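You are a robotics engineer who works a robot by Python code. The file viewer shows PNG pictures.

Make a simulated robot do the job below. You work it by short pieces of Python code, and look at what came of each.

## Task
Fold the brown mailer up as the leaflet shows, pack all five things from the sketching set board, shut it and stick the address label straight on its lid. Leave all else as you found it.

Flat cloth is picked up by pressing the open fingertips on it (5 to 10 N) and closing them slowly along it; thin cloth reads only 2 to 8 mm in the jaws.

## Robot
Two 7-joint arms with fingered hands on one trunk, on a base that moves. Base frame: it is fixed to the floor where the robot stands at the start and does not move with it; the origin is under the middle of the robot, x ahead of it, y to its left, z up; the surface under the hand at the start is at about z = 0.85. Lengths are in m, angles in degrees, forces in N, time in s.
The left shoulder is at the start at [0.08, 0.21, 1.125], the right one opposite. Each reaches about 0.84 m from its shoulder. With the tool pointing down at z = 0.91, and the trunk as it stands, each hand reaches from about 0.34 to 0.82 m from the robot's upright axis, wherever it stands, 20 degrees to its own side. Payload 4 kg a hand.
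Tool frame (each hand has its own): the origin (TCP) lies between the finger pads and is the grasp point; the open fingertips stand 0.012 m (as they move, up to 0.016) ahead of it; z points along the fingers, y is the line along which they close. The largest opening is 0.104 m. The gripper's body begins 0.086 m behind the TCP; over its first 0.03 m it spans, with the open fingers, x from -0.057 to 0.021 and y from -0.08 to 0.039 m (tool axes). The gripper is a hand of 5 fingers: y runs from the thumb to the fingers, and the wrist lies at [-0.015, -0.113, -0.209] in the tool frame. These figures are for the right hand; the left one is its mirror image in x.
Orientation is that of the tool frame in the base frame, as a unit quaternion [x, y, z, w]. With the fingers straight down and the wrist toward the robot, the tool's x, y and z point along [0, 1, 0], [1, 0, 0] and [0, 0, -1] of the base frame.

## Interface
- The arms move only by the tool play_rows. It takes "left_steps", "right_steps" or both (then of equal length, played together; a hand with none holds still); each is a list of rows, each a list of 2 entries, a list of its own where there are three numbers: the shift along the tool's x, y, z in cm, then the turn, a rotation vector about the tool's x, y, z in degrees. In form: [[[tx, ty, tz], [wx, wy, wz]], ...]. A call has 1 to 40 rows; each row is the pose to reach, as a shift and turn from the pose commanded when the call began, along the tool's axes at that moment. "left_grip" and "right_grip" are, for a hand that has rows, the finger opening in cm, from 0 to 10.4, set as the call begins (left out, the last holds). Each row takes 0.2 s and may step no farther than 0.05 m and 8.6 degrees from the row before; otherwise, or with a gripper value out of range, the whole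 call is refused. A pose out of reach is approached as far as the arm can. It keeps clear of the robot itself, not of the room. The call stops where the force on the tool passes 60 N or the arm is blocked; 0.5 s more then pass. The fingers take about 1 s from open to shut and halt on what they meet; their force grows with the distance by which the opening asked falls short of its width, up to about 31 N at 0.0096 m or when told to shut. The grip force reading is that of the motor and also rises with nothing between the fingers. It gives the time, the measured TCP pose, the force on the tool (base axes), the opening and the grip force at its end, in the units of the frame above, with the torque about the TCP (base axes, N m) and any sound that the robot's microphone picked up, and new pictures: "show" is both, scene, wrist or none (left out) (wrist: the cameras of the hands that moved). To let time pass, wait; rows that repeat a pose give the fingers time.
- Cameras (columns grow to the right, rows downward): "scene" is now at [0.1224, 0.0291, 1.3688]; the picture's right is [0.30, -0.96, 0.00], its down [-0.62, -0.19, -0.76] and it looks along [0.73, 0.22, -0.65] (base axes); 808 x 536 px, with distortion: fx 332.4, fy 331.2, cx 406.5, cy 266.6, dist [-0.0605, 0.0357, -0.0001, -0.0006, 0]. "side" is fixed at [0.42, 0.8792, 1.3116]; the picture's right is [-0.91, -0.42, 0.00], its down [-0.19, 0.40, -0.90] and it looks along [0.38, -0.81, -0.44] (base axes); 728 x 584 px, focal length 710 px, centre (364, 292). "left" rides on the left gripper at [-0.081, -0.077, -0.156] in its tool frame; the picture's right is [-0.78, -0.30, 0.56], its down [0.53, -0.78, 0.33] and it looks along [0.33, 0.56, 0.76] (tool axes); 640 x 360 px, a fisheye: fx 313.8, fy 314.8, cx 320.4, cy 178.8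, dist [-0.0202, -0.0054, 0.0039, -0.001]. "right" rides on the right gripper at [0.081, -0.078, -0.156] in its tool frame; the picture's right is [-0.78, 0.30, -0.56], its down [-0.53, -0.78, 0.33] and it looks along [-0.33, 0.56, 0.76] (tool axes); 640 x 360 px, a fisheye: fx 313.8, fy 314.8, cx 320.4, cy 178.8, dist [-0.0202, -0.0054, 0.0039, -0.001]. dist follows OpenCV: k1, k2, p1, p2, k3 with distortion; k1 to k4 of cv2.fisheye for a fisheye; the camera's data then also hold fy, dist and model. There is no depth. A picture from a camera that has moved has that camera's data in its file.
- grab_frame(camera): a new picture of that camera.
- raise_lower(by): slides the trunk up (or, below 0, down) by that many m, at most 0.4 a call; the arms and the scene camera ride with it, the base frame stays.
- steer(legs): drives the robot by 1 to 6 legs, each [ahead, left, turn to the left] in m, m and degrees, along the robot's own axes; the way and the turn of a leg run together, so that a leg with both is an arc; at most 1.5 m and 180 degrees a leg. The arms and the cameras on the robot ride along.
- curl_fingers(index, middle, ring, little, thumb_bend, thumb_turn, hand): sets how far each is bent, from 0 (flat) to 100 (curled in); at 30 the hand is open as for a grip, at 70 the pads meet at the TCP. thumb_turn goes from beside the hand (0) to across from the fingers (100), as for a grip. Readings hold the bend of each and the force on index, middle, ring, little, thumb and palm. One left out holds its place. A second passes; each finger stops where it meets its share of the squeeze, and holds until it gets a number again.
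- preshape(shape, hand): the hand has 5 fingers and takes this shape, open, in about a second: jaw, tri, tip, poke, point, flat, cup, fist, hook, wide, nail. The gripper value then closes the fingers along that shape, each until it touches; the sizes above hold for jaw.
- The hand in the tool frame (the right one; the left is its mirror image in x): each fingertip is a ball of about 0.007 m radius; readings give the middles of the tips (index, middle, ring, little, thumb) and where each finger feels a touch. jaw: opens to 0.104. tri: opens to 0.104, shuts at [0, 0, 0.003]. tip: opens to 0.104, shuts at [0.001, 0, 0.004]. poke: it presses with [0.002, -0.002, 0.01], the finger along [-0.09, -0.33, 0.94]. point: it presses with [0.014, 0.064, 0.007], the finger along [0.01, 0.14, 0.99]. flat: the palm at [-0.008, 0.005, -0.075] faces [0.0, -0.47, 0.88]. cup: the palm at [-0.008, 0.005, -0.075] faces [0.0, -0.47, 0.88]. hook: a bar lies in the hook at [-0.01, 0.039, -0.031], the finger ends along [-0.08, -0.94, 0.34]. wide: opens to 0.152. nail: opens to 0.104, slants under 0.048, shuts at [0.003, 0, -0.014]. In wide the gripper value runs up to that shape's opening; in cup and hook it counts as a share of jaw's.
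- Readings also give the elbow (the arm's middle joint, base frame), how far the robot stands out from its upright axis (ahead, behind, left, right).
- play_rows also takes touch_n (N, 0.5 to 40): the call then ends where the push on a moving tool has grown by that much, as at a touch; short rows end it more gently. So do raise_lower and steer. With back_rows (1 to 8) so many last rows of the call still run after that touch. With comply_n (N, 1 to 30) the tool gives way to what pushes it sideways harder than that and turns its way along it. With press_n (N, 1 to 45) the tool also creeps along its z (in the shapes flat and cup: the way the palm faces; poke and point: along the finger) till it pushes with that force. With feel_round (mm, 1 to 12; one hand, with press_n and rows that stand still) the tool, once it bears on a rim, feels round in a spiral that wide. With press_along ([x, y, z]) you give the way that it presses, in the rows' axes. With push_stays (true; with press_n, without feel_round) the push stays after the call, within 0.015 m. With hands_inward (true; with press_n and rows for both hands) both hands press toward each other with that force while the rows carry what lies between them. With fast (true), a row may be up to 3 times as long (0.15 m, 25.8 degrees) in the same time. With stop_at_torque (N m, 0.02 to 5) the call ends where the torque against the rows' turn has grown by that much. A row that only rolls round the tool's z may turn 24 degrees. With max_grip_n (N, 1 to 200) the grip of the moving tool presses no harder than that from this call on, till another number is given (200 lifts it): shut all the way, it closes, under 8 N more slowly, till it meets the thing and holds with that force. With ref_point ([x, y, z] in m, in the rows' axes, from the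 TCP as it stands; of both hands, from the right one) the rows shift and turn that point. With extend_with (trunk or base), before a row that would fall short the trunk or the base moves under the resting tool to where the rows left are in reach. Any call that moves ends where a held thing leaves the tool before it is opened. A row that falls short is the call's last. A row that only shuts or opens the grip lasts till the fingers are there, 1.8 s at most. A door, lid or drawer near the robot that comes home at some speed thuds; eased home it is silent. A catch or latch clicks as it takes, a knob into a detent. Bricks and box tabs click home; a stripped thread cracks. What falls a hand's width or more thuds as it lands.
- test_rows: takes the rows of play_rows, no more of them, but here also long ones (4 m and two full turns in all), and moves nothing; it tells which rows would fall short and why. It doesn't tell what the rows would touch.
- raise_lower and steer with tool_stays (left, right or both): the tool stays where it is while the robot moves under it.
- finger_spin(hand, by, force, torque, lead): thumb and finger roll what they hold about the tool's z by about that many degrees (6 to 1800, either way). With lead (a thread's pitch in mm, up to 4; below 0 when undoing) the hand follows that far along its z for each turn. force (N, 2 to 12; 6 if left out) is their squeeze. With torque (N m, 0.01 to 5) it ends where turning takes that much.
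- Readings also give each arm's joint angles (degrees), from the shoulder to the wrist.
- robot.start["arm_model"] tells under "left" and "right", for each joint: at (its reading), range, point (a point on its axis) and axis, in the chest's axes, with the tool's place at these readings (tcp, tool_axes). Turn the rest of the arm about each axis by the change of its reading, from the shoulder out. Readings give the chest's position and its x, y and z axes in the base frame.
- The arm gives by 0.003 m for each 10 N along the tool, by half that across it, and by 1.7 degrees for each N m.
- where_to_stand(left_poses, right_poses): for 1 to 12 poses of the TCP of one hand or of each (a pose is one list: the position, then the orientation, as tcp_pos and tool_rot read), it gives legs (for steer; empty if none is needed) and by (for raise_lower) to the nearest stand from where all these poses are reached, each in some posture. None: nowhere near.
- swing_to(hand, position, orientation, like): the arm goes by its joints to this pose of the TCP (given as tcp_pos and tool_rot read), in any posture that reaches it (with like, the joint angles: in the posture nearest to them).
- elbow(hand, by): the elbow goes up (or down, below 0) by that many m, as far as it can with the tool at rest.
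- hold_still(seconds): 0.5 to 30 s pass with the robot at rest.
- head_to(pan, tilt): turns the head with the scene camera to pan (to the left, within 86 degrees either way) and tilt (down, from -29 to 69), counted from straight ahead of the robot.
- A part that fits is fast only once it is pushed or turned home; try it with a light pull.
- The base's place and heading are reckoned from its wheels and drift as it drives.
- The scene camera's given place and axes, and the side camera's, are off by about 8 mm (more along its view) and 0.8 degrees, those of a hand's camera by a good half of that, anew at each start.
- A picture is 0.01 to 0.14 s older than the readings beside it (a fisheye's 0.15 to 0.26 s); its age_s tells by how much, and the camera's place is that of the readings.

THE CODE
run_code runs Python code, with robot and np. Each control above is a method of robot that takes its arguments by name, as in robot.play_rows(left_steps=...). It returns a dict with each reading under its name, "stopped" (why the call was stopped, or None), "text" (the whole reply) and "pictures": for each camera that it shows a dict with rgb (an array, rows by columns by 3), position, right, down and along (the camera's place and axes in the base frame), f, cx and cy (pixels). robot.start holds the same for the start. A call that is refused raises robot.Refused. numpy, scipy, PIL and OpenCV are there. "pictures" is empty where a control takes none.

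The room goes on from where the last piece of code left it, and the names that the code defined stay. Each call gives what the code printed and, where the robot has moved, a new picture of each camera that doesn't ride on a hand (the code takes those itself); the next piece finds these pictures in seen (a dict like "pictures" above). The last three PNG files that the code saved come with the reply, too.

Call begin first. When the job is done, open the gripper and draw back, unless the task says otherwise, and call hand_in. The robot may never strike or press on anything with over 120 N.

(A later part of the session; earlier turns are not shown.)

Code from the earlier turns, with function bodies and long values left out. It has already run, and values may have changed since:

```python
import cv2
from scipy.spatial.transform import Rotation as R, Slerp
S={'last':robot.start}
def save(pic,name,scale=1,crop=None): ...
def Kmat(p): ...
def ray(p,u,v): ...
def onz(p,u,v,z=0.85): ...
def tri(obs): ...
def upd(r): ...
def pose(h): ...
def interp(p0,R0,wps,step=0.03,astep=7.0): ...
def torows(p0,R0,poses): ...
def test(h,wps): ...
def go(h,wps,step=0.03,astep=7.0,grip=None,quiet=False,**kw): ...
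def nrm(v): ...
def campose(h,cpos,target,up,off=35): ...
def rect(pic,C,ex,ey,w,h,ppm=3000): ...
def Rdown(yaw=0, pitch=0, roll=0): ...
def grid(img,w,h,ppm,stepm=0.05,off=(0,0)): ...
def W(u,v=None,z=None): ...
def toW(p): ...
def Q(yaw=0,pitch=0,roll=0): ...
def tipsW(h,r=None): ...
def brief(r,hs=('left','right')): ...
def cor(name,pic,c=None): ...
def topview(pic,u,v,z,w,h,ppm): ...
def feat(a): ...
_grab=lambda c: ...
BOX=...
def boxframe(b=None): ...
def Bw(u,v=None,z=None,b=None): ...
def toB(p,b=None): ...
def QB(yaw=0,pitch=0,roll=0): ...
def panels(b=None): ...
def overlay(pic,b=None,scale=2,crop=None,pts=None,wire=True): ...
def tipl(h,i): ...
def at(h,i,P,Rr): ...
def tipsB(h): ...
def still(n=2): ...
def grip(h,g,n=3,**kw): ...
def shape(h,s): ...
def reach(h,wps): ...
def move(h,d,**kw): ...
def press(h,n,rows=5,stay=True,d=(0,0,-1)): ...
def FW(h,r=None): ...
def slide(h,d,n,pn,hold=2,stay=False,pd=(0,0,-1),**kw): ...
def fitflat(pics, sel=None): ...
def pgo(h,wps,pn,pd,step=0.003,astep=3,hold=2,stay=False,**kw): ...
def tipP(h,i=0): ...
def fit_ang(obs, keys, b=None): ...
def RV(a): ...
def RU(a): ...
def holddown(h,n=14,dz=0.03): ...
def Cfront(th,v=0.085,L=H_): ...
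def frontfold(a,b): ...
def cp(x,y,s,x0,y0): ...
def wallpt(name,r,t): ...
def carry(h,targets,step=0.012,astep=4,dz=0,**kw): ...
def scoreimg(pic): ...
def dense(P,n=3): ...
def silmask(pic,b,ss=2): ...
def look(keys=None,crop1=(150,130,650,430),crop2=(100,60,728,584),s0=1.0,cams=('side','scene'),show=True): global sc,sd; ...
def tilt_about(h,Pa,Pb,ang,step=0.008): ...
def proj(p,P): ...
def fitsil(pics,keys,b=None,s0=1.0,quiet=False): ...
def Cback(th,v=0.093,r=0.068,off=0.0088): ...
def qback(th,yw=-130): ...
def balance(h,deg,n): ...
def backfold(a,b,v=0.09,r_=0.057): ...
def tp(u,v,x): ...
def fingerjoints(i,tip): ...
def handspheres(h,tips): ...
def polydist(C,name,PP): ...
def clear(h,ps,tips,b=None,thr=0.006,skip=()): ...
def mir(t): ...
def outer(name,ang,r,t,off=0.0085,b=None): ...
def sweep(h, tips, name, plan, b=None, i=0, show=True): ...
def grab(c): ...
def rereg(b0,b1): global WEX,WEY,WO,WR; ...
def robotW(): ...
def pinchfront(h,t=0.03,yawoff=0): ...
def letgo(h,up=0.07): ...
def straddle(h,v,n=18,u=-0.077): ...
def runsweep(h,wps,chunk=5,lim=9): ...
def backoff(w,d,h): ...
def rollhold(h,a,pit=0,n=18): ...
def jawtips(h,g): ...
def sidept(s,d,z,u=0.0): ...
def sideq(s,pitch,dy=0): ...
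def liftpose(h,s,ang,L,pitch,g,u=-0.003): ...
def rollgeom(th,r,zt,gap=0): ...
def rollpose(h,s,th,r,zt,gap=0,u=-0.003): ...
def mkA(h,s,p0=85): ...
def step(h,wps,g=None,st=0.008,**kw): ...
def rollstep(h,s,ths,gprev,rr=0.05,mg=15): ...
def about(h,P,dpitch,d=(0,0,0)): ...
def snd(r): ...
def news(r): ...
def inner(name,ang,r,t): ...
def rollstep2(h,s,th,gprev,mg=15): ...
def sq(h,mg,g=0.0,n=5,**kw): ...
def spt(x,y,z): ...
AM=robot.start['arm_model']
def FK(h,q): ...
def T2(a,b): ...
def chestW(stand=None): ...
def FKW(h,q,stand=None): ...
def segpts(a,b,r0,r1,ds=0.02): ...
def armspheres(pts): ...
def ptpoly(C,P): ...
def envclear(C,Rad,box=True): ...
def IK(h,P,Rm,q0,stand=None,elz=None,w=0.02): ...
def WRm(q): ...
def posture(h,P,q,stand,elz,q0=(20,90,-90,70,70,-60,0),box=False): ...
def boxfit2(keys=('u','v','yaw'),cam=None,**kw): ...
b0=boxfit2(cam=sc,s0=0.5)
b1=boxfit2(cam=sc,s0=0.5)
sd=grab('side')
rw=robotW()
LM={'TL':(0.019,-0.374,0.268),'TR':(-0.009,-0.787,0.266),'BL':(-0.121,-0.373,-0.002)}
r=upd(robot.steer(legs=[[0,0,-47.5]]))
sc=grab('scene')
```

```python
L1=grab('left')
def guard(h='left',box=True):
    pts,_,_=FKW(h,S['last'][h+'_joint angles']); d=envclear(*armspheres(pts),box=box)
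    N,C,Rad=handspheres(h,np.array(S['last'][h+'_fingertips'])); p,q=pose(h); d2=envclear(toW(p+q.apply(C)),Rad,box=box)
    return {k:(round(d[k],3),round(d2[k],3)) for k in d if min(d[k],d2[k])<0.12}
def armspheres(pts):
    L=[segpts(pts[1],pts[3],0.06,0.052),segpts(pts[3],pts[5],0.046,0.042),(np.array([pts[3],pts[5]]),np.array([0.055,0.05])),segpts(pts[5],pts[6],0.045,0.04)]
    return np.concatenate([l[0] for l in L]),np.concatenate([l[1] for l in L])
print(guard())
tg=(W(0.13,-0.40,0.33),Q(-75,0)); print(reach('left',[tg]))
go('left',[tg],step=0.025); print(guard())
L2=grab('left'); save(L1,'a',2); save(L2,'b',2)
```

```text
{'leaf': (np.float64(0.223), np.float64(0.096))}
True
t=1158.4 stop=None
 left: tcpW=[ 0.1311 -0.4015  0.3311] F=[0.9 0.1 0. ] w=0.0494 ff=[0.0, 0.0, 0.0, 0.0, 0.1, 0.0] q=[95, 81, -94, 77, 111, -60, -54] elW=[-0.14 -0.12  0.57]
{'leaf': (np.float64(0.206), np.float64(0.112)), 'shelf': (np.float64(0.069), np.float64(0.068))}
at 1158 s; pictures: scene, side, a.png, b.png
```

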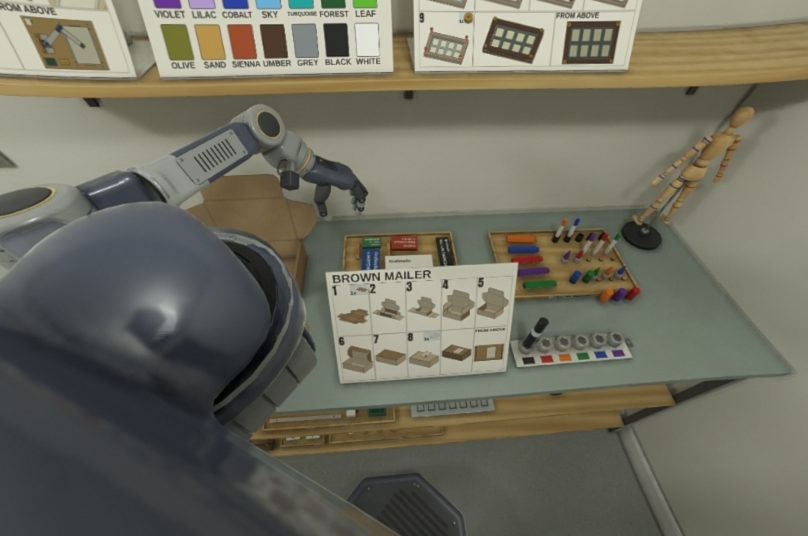

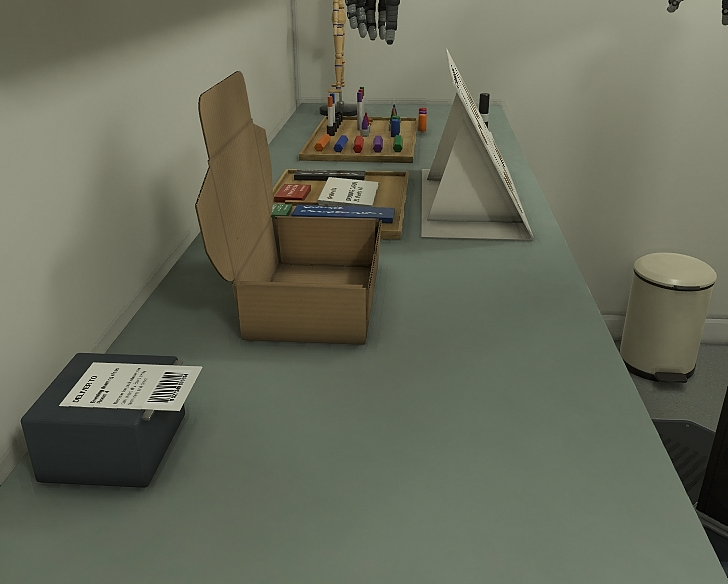

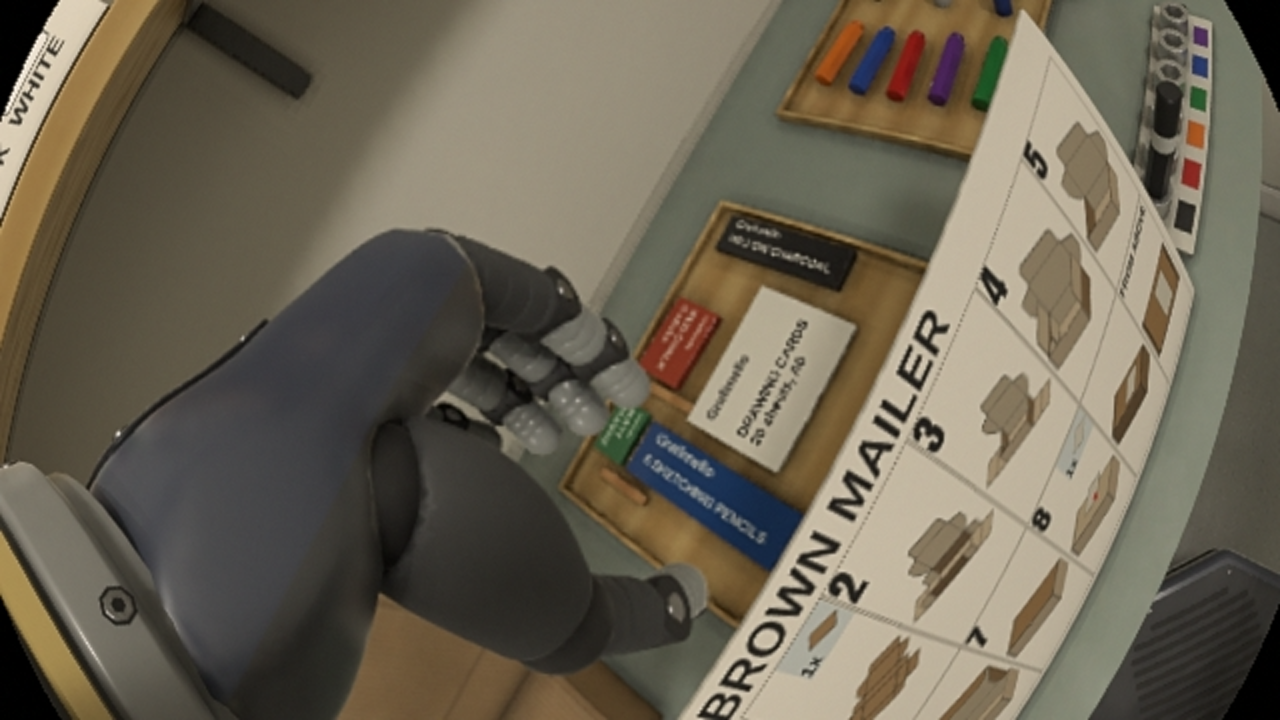

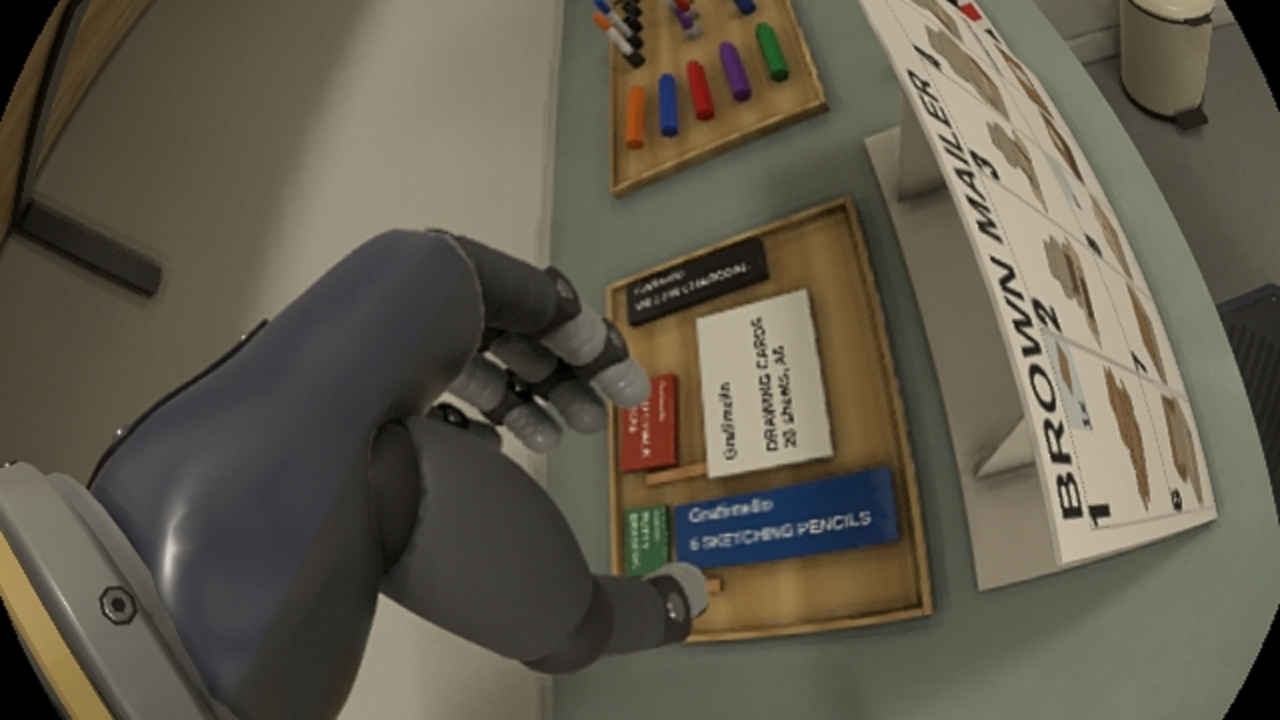

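```python
def T3(pa,a,pb,b,s=2): t=tri([(pa,(a[0]+.5)/s-.5,(a[1]+.5)/s-.5),(pb,(b[0]+.5)/s-.5,(b[1]+.5)/s-.5)]); return np.round(toW(t[0]),4),round(float(t[1][0]),4)
for n,a,b in (('white BR',(763,286),(696,320)),('white FR',(857,323),(807,290)),('white FL',(778,472),(833,455)),('white BL',(687,421),(708,477)),('board BR',(720,202),(607,285)),('black FL',(842,288),(768,273)),('red FL',(680,389),(677,463)),('blue BR',(652,423),(675,506)),('board2 BL',(778,114),(612,193)),('brk',(300,97),(152,295))):
    print(n,*T3(L1,a,L2,b))
for n,p,z in (('leaf TL',(1059,566),0.268),('leaf BL',(1217,517),0.0),('base BL',(979,589),0.002),('base BR',(865,140),0.002),('board FL',(931,612),0.02),('board FR',(848,197),0.02),('board BR',(607,285),0.02)):
    print(n,np.round(toW(onz(L2,p[0]/2,p[1]/2,0.85+z)),4))
save(topview(L2,0.22,-0.53,0.022,0.45,0.34,2500),'a'); save(topview(L1,0.22,-0.53,0.022,0.45,0.34,2500),'b')
```

```text
white BR [ 0.2486 -0.6418  0.0182] 0.0003
white FR [ 0.1436 -0.6367  0.0086] 0.0016
white FL [ 0.1522 -0.4864  0.0099] 0.0007
white BL [ 0.2551 -0.4919  0.0238] 0.0005
board BR [ 0.3404 -0.718   0.0246] 0.0001
black FL [ 0.1729 -0.6653  0.0109] 0.0005
red FL [ 0.2929 -0.518   0.0046] 0.0005
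blue BR [ 0.2892 -0.4747  0.0248] 0.0002
board2 BL [ 0.3339 -0.8535  0.0109] 0.0
brk [ 0.4688 -0.5772  0.4191] 0.0013
leaf TL [ 0.0215 -0.3542  0.268 ]
leaf BL [-0.1331 -0.3481  0.    ]
base BL [ 0.0613 -0.357   0.002 ]
base BR [ 0.0437 -0.7748  0.002 ]
board FL [ 0.0972 -0.3493  0.02  ]
board FR [ 0.079  -0.7035  0.02  ]
board BR [ 0.343  -0.7209  0.02  ]
at 1158 s; pictures: a.png, b.png
```

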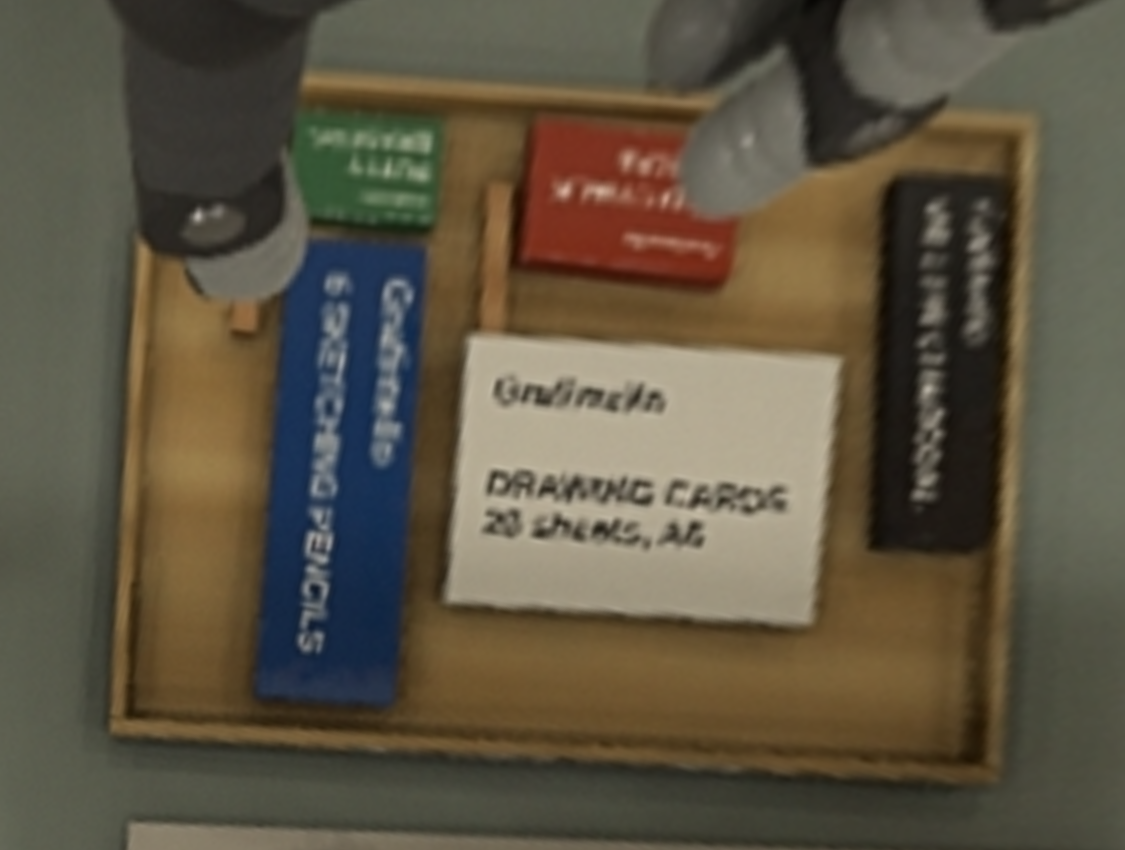

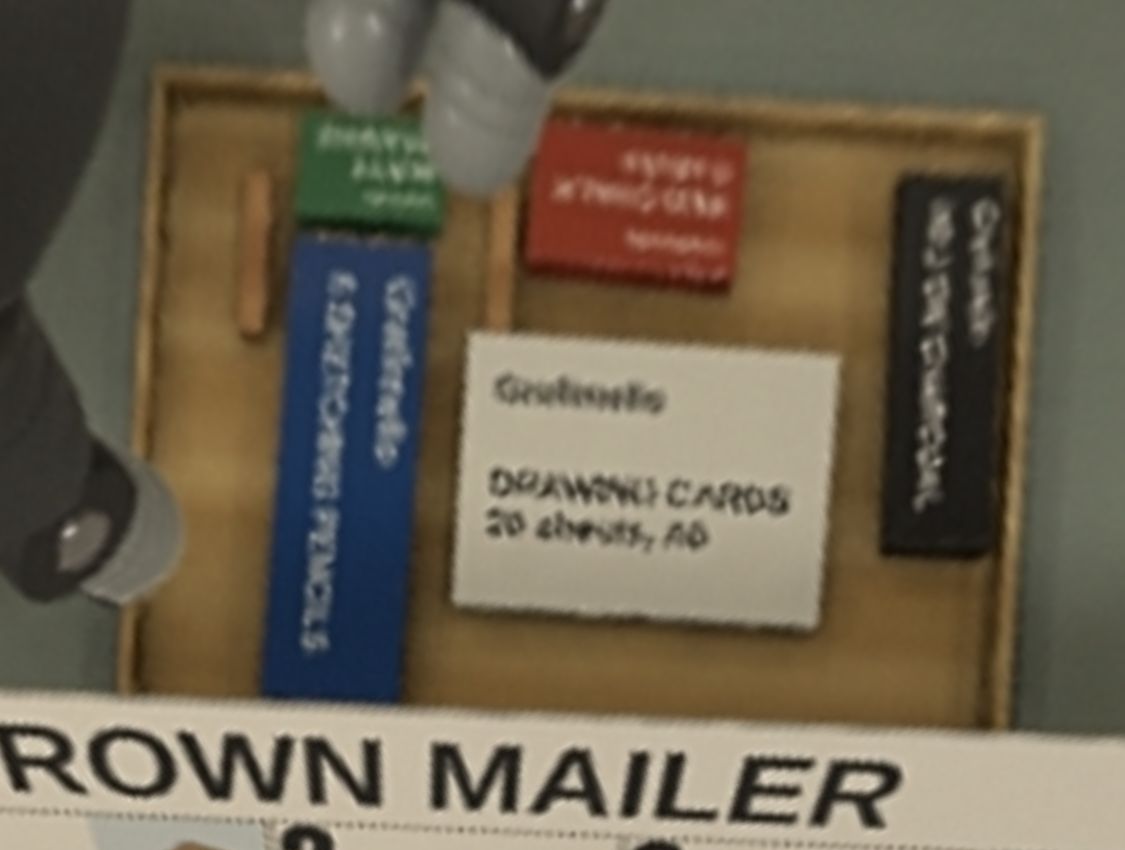

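```python
def rereg2(true,meas):
    true=np.array(true,float); meas=np.array(meas,float); ct,cm=true.mean(0),meas.mean(0); a=true-ct; b=meas-cm
    dy=np.degrees(np.arctan2((a[:,0]*b[:,1]-a[:,1]*b[:,0]).sum(),(a*b).sum()))
    rereg(dict(u=ct[0],v=ct[1],yaw=0),dict(u=cm[0],v=cm[1],yaw=dy))
rereg2([(0.098,-0.361),(0.073,-0.716),(0.339,-0.736)],[(0.0972,-0.3493),(0.079,-0.7035),(0.343,-0.7209)])
for n,p,z in (('leaf TL',(1059,566),0.268),('leaf BL',(1217,517),0.0)): print(n,np.round(toW(onz(L2,p[0]/2,p[1]/2,0.85+z)),4))
print(np.round(toW(onz(L1,1023/2,9/2,0.85+0.268)),4),robotW())
def dIK(h,q,P,Rm,stand=None,it=6):
    rg=np.array(AM[h]['range']); q=np.array(q,float); C,CA=chestW(stand)
    for _ in range(it):
        pts,axs,tcp,Rt=FK(h,q); pts=C+pts@CA.T; axs=axs@CA.T; tcp=C+CA@tcp; Rt=CA@Rt
        e=np.concatenate([P-tcp,0.3*R.from_matrix(Rm@Rt.T).as_rotvec()]); J=np.concatenate([np.cross(axs,tcp-pts).T,0.3*axs.T])
        free=np.ones(7,bool)
        for __ in range(3):
            Jf=J*free; dq=np.degrees(Jf.T@np.linalg.solve(Jf@Jf.T+1e-4*np.eye(6),e)); hit=((q+dq<rg[:,0])|(q+dq>rg[:,1]))&free
            if not hit.any(): break
            free&=~hit
        q=np.clip(q+dq,rg[:,0],rg[:,1])
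    return q,np.linalg.norm(e)
def pathcheck(h,wps,tips=None,box=True,verbose=False,stand=None,q=None,start=None):
    q=S['last'][h+'_joint angles'] if q is None else q; tips=np.array(S['last'][h+'_fingertips']) if tips is None else tips; N,C,Rad=handspheres(h,tips); m={}; em=0
    for p,qq in interp(*(start or pose(h)),wps,0.02,5):
        q,e=dIK(h,q,toW(p),WRm(qq),stand); em=max(em,e); pts,_,_=FKW(h,q,stand); d=envclear(*armspheres(pts),box=box); d2=envclear(toW(p+qq.apply(C)),Rad,box=box)
        for k in d: m[k]=np.minimum(m.get(k,9),[d[k],d2[k]])
        if verbose: print(np.round(toW(p),3),np.round(q).astype(int),np.round(pts[3],2),{k:(round(d[k],3),round(d2[k],3)) for k in d if min(d[k],d2[k])<0.06})
    print('path',{k:np.round(v,3).tolist() for k,v in m.items() if v.min()<0.1},'err',round(em,4),'q',np.round(q).astype(int).tolist(),'el',np.round(pts[3],2)); return m,q,em
tg=(W(0.17,-0.45,0.17),Q(-90,0)); pathcheck('left',[tg]); print(reach('left',[tg]))
```

```text
rereg du,dv mm [ 3.1 13.1] dyaw 0.82
leaf TL [ 0.0219 -0.3651  0.268 ]
leaf BL [-0.1327 -0.3568  0.    ]
[-0.0037 -0.7823  0.268 ] [ -0.5264  -0.4398 -47.8209]
path {'leaf': [0.135, 0.072], 'shelf': [0.056, 0.058]} err 0.0 q [71, 64, -92, 37, 115, -63, -90] el [-0.08 -0.23  0.48]
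True
at 1158 s; pictures: scene, side
```

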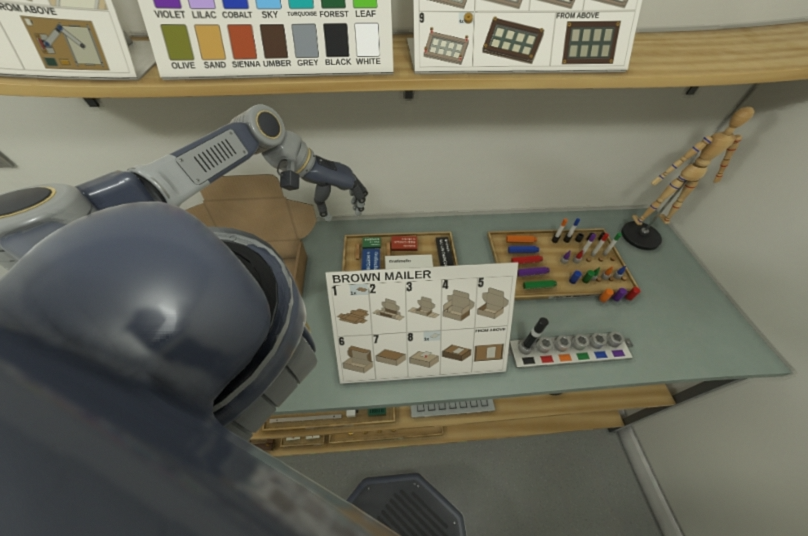

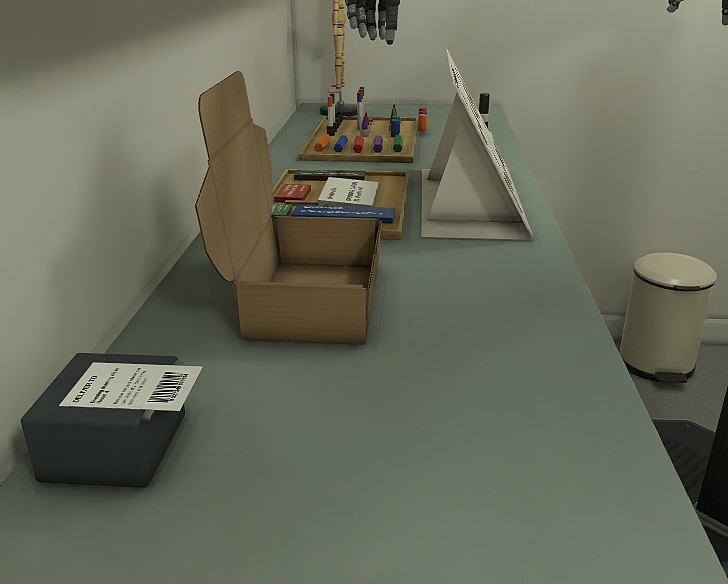

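```python
LEAF=np.array([[-0.133,-0.358,0],[0.022,-0.364,0.268],[-0.004,-0.785,0.268],[-0.159,-0.779,0]])
go('left',[(W(0.14,-0.42,0.22),Q(-85,0))],step=0.025); print(guard())
hd=np.radians(robotW()[2]); r=upd(robot.steer(legs=[[0.03*np.cos(hd),-0.03*np.sin(hd),0]])); print(robotW(),r['stopped'])
tg=(W(0.19,-0.40,0.13),Q(-90,0)); m,_,e=pathcheck('left',[tg])
upd(robot.raise_lower(by=-0.05)); print(guard())
m,_,e=pathcheck('left',[tg]); go('left',[tg],step=0.02,grip=10.4); print(guard()); L3=grab('left')
tg=(W(0.19,-0.52,0.13),Q(-90,0)); m,_,e=pathcheck('left',[tg])
save(L3,'a',2)
```

```text
t=1160.0 stop=None
 left: tcpW=[ 0.1393 -0.4185  0.2193] F=[-0.9  0.4  0.4] w=0.0494 ff=[0.1, 0.0, 0.0, 0.1, 0.1, 0.0] q=[87, 68, -96, 60, 111, -60, -76] elW=[-0.11 -0.17  0.5 ]
{'leaf': (np.float64(0.124), np.float64(0.098)), 'shelf': (np.float64(0.096), np.float64(0.098))}
[ -0.4959  -0.4458 -47.4209] None
path {'leaf': [0.132, 0.077], 'shelf': [0.094, 0.096], 'box': [0.091, 0.087]} err 0.0 q [74, 61, -91, 32, 116, -65, -99] el [-0.06 -0.22  0.46]
{'leaf': (np.float64(0.125), np.float64(0.065))}
path {'leaf': [0.13, 0.065], 'box': [0.091, 0.087]} err 0.0 q [79, 65, -93, 41, 115, -66, -92] el [-0.07 -0.2   0.44]
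t=1163.7 stop=None
 left: tcpW=[ 0.1896 -0.3992  0.1297] F=[ 0.4 -0.4 -0.6] w=0.0966 ff=[0.0, 0.0, 0.0, 0.1, 0.0, 0.0] q=[80, 65, -92, 42, 113, -66, -91] elW=[-0.07 -0.2   0.44]
{'leaf': (np.float64(0.131), np.float64(0.077)), 'box': (np.float64(0.092), np.float64(0.086))}
path {'leaf': [0.094, 0.065], 'box': [0.098, 0.094]} err 0.0 q [66, 65, -92, 43, 112, -58, -80] el [-0.04 -0.26  0.43]
at 1164 s; pictures: scene, side, a.png
```

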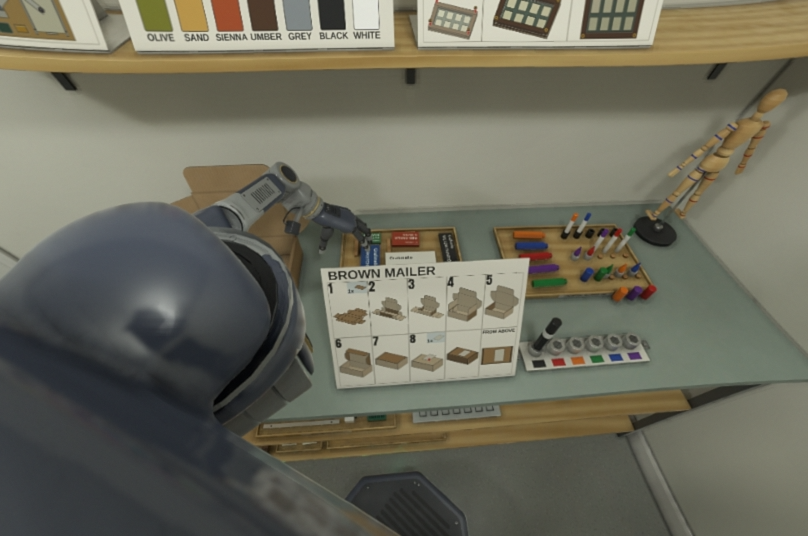

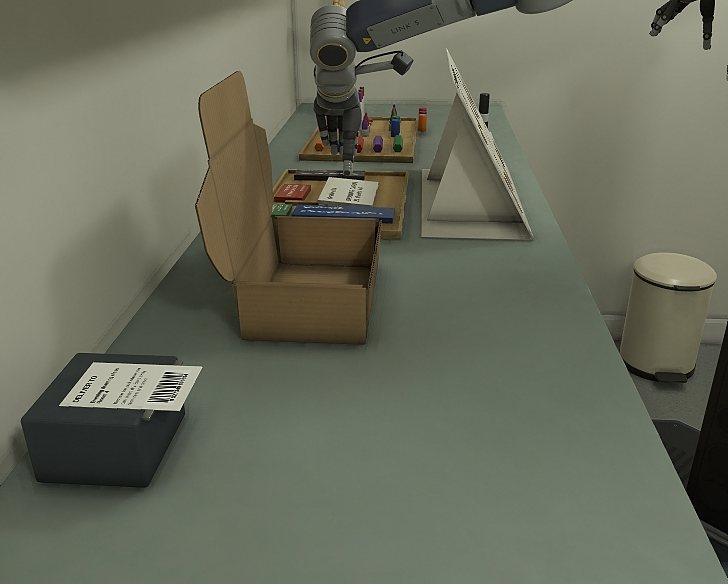

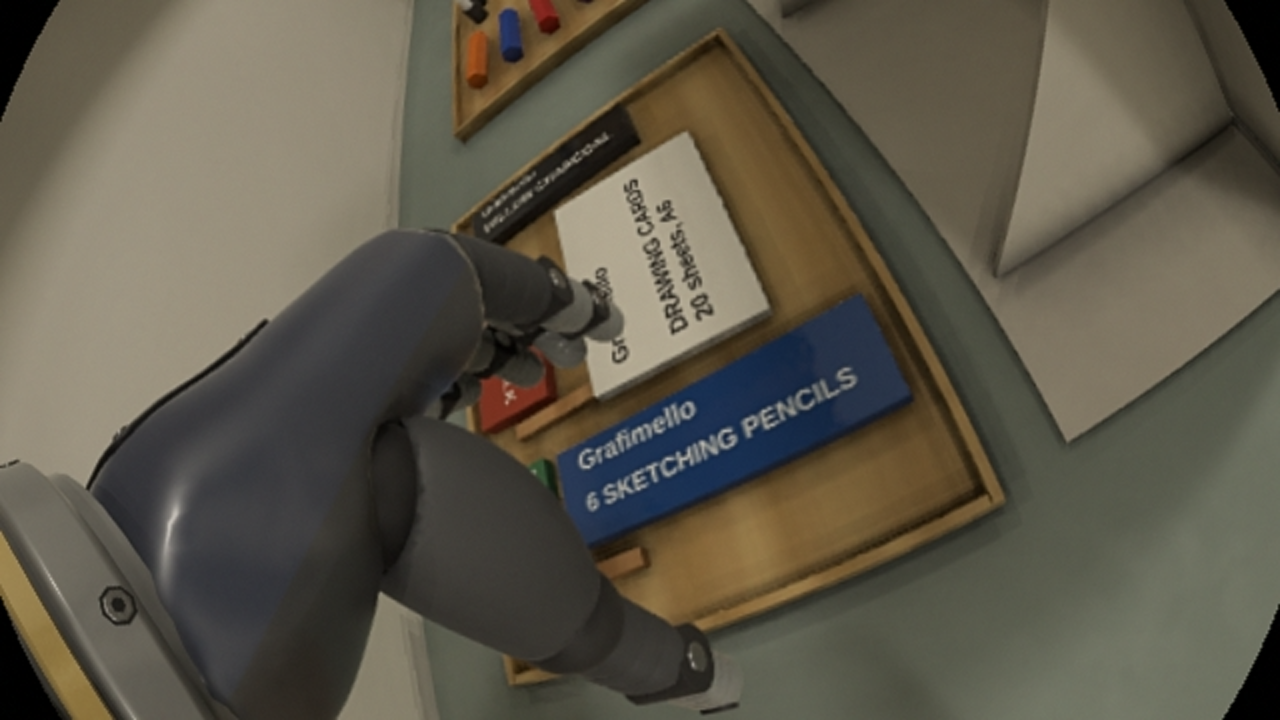

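```python
h='left'
def safego(h,wps,lim=0.03,tips=None,box=True,**kw):
    m,_,e=pathcheck(h,wps,tips=tips,box=box)
    if min(v.min() for v in m.values())<lim or e>0.003 or not reach(h,wps): print('NOT MOVED'); return None
    r=go(h,wps,quiet=True,**{'step':0.02,**kw}); print(' at',toW(pose(h)[0]),np.round(r[h+'_joint angles']).astype(int).tolist(),r['stopped'] or '',r.get('heard') or ''); return r
safego(h,[(W(0.27,-0.47,0.13),Q(-80,0))]); L4=grab('left')
safego(h,[(W(0.22,-0.58,0.14),Q(-80,0))]); L5=grab('left')
save(L4,'a',2); save(L5,'b',2)
```

```text
path {'leaf': [0.112, 0.081], 'box': [0.076, 0.076]} err 0.0 q [51, 68, -83, 6, 121, -65, -94] el [-0.01 -0.32  0.45]
 at [ 0.2691 -0.4719  0.1292] [55, 67, -83, 13, 118, -64, -91]  
path {'leaf': [0.102, 0.093], 'box': [0.095, 0.098]} err 0.0 q [56, 66, -90, 37, 111, -51, -67] el [-0.02 -0.3   0.44]
 at [ 0.2186 -0.5797  0.1416] [57, 67, -92, 39, 113, -50, -66]
at 1171 s; pictures: scene, side, a.png, b.png
```

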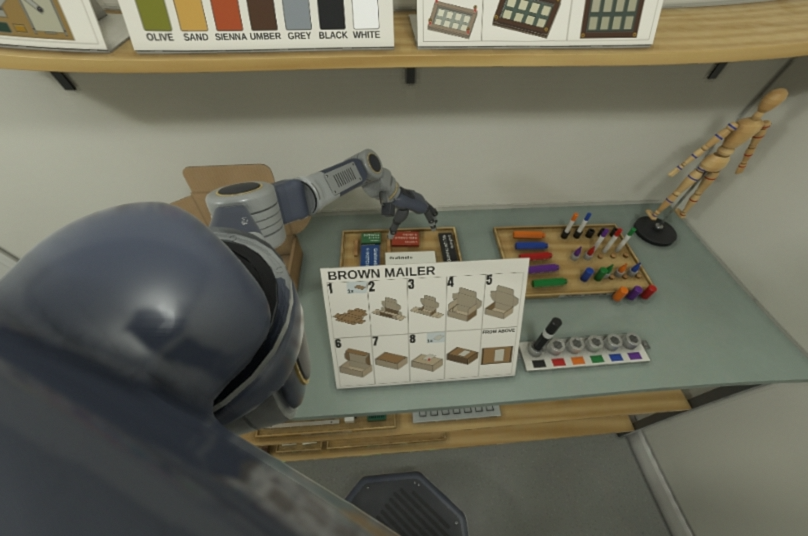

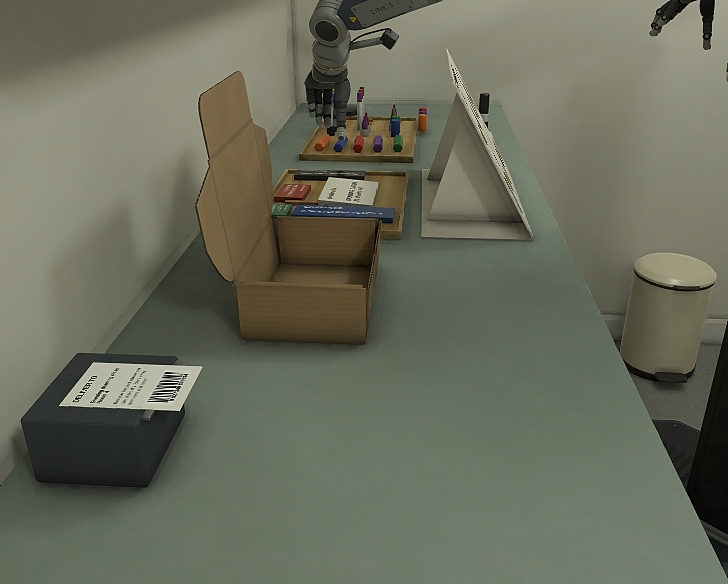

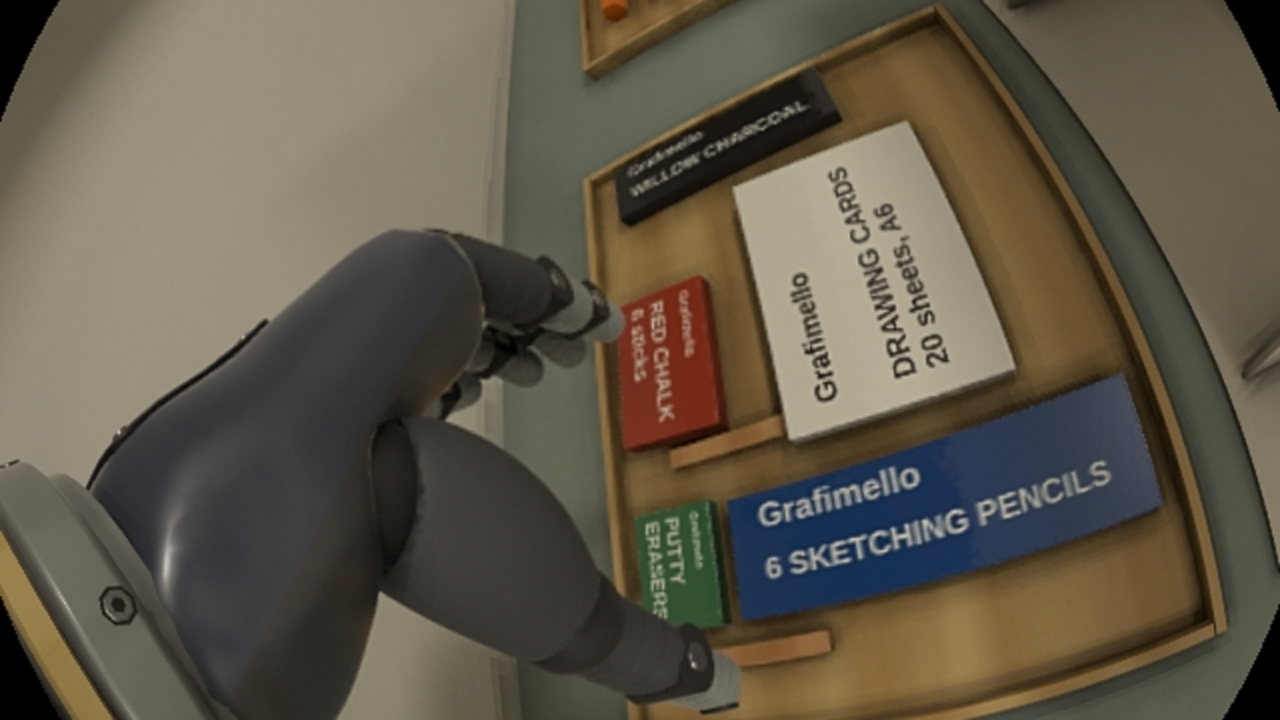

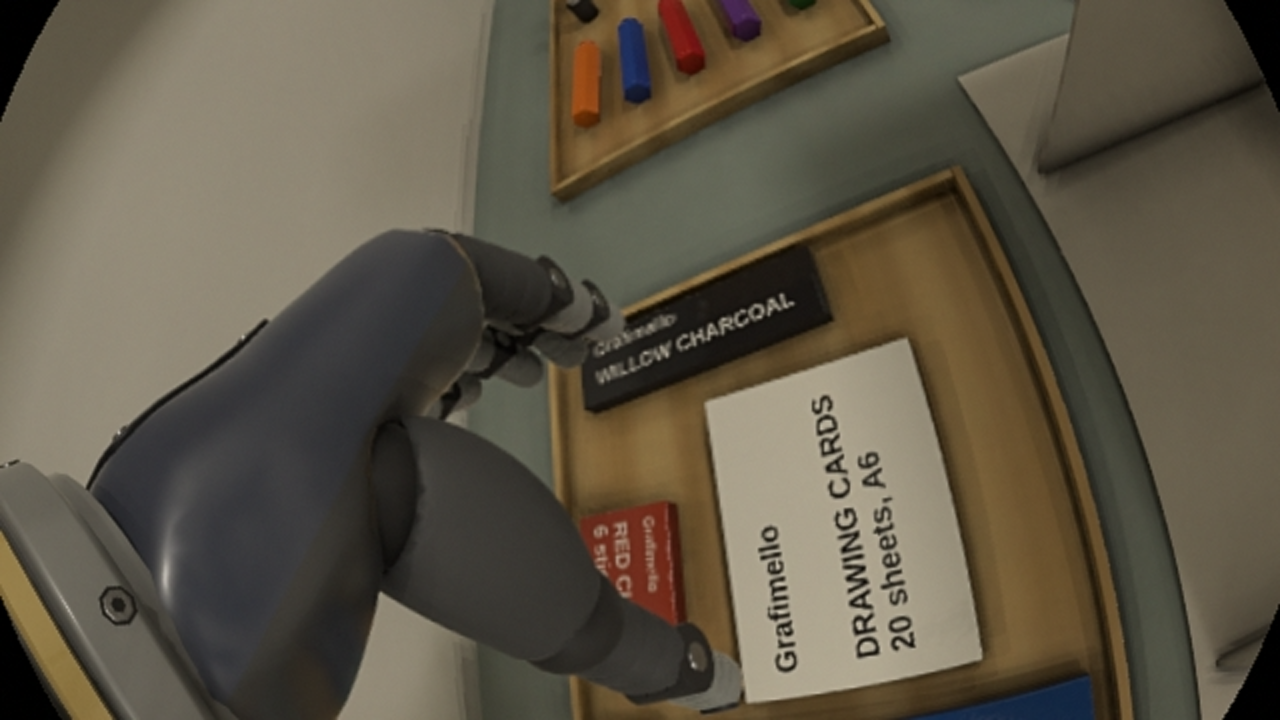

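```python
def TN(*obs,s=2):
    t=tri([(p,(x+.5)/s-.5,(y+.5)/s-.5) for p,x,y in obs]); return np.round(toW(t[0]),4),np.round(t[1],4)
P_={'white BR':[(L3,553,211),(L4,733,187),(L5,705,402)],'white FR':[(L3,687,131),(L4,907,121),(L5,907,338)],'white FL':[(L3,771,310),(L4,1015,369),(L5,982,659)],'white BL':[(L3,596,396),(L4,790,440),(L5,747,701)],
'blue FR':[(L3,861,293),(L4,1123,374),(L5,1089,677)],'blue FL':[(L3,912,397),(L4,1162,505)],'blue BR':[(L3,556,456),(L4,728,501)],
'black FL bot':[(L3,640,141),(L4,842,120),(L5,832,318)],'black BL bot':[(L4,628,226),(L5,592,413)],'black FR top':[(L3,620,104),(L4,812,67),(L5,803,243)],
'red FR top':[(L4,699,275),(L5,668,503)],'red BL':[(L3,480,432),(L4,624,448)],
'board FR':[(L3,720,28),(L4,941,2),(L5,960,166)],'board FL':[(L3,1005,500),(L4,1227,630)],'board FR floor':[(L3,717,45),(L4,938,22),(L5,950,192)],
'stick1 F':[(L3,641,547),(L4,827,631)],'stick2 B':[(L3,516,425),(L4,670,450)],'leafbase BR':[(L5,958,77),(L3,745,0)]}
for n,o in P_.items(): print(n,*TN(*o))
save(L3,'a',5,(230,40,480,300)); save(L4,'b',5,(290,20,540,240)); 
```

```text
white BR [ 0.2414 -0.6525  0.0248] [0.0003 0.0004 0.0002]
white FR [ 0.1377 -0.6451  0.0151] [0.0007 0.0007 0.0004]
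white FL [ 0.1496 -0.4976  0.0142] [0.0007 0.001  0.0006]
white BL [ 0.253  -0.5065  0.0232] [0.0009 0.0007 0.0002]
blue FR [ 0.1074 -0.474   0.0199] [0.0006 0.0005 0.0005]
blue FL [ 0.1118 -0.4196  0.0153] [0.0001 0.0001]
blue BR [ 0.2914 -0.4916  0.0177] [0.0002 0.0002]
black FL bot [ 0.1693 -0.6747  0.0086] [0.0004 0.0002 0.0003]
black BL bot [ 0.3179 -0.6806  0.0118] [0.0004 0.0004]
black FR top [ 0.1682 -0.7211  0.0136] [0.0011 0.0013 0.0008]
red FR top [ 0.2752 -0.6104  0.0222] [0.001 0.001]
red BL [ 0.3413 -0.5356  0.0204] [0.0005 0.0005]
board FR [ 0.0735 -0.7179  0.0175] [0.0011 0.001  0.0003]
board FL [ 0.0987 -0.3601  0.0157] [0.0001 0.0001]
board FR floor [ 0.0837 -0.7093  0.0122] [0.0006 0.0012 0.001 ]
stick1 F [ 0.2609 -0.4224  0.0125] [0.0009 0.0009]
stick2 B [ 0.3177 -0.5285  0.0137] [0.0006 0.0006]
leafbase BR [ 0.0238 -0.8362 -0.0505] [0.0034 0.0034]
at 1171 s; pictures: a.png, b.png
```

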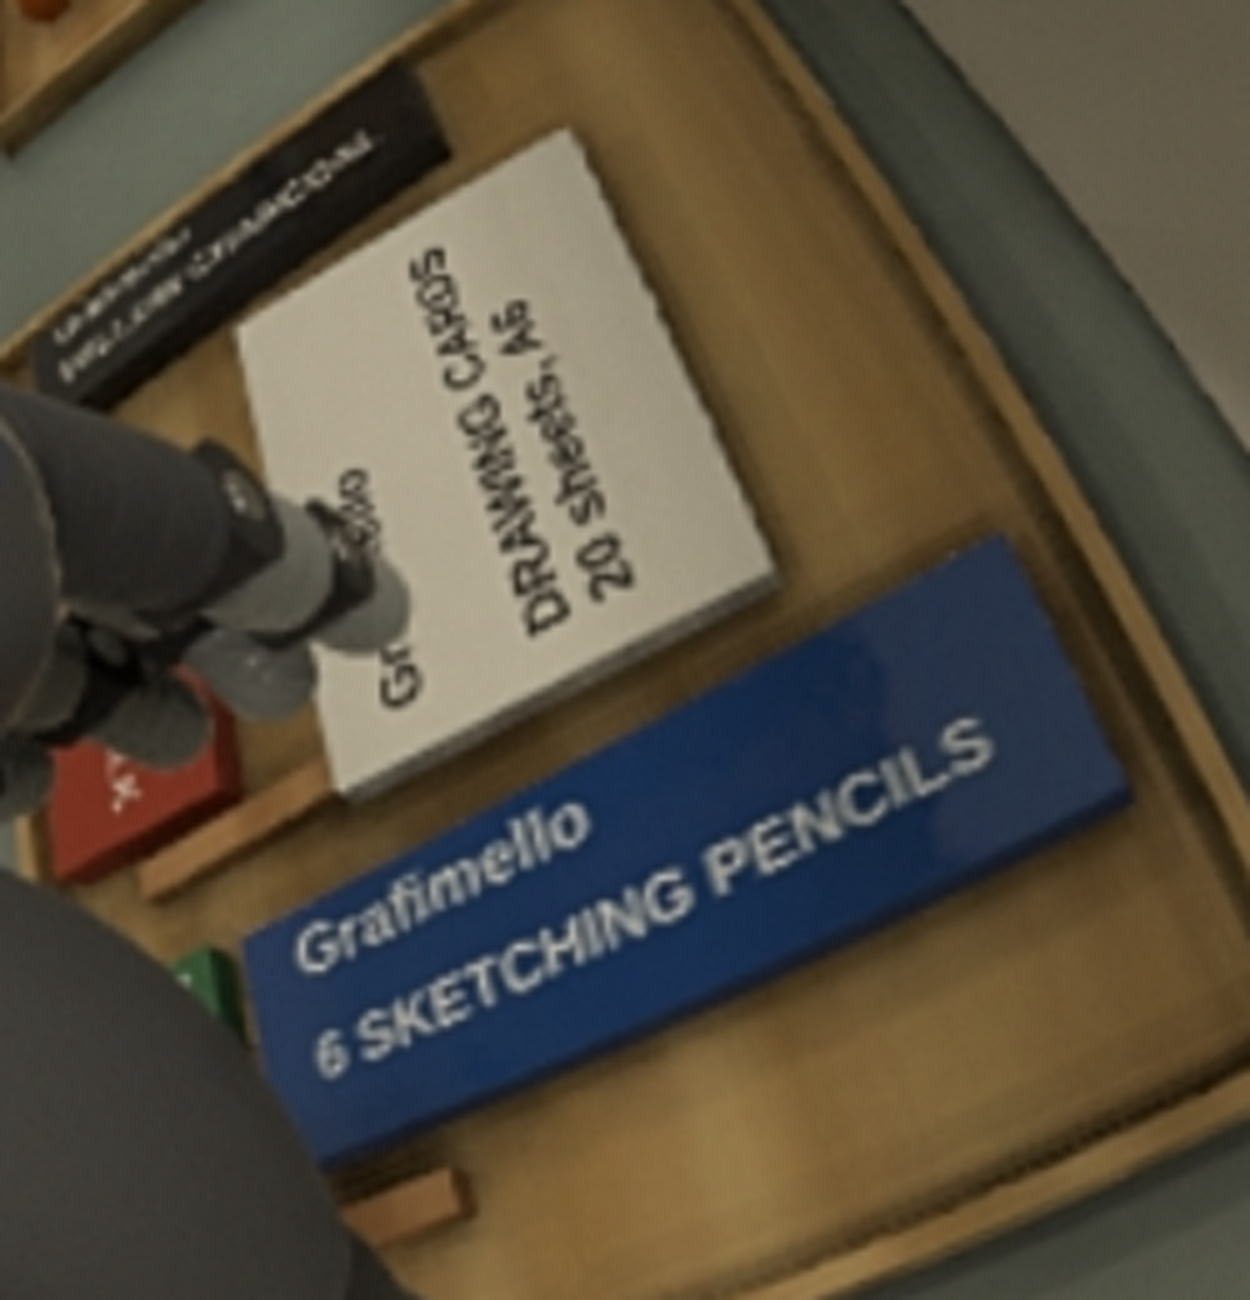

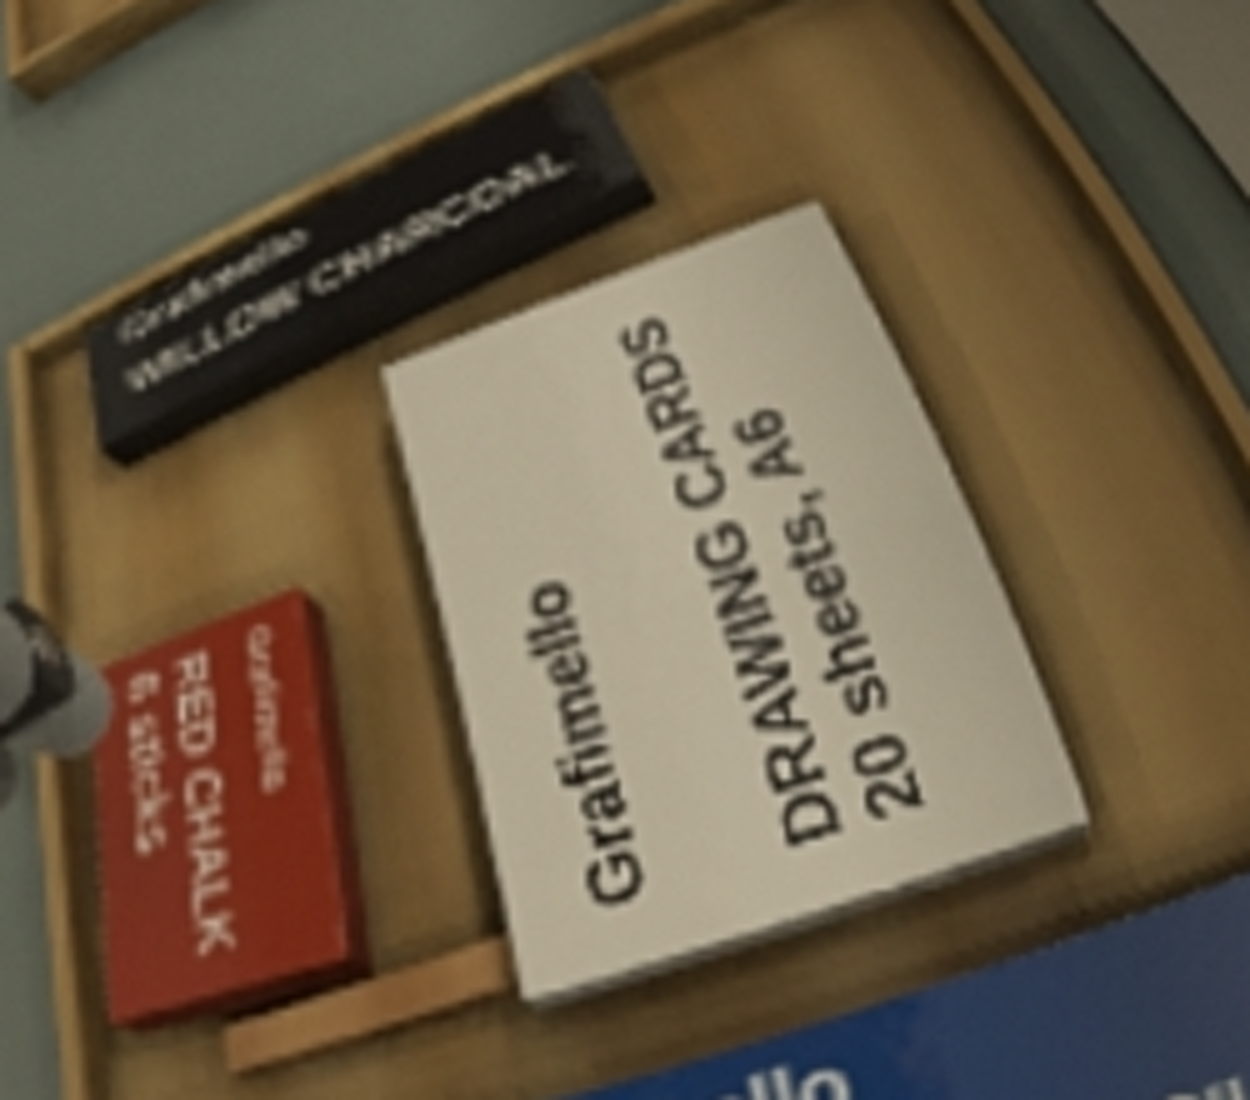

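```python
IT={'blue':dict(u=0.202,v=-0.456,yaw=-5.5,a=0.185,b=0.055,z0=0.006,z1=0.018),
'green':dict(u=0.3215,v=-0.467,yaw=-4,a=0.04,b=0.06,z0=0.006,z1=0.021),
'red':dict(u=0.308,v=-0.573,yaw=-4.5,a=0.06,b=0.08,z0=0.006,z1=0.021),
'black':dict(u=0.2425,v=-0.697,yaw=-2.5,a=0.15,b=0.04,z0=0.006,z1=0.022)}
def cub(d):
    Rz=R.from_euler('z',d['yaw'],degrees=True); c=np.array([[-1,-1],[1,-1],[1,1],[-1,1]])*[d['a']/2,d['b']/2]
    return [W(Rz.apply(np.c_[c,np.zeros(4)])+[d['u'],d['v'],z]) for z in(d['z0'],d['z1'])]
def ovit(pic,items,scale=3,crop=None,box=False):
    a=overlay(pic,scale=scale,crop=crop,wire=box); x0,y0=(crop[:2] if crop else (0,0)); tr=lambda uv:((uv+0.5-[x0,y0])*scale-0.5)
    for d in items:
        B0,B1=cub(d)
        for P,col in ((B0,(255,0,255)),(B1,(255,255,0))):
            Pd=np.concatenate([np.linspace(P[i],P[(i+1)%4],8)[:-1] for i in range(4)]); cv2.polylines(a,[np.round(tr(proj(pic,Pd))*16).astype(np.int32)],True,col,1,cv2.LINE_AA,4)
    return a
save(ovit(L4,IT.values(),4,(280,0,630,360)),'a'); save(ovit(L3,IT.values(),4,(210,10,520,330)),'b'); sd=grab('side'); save(ovit(sd,IT.values(),8,(260,160,415,230)),'c')
```

```text
at 1173 s; pictures: a.png, b.png, c.png
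```

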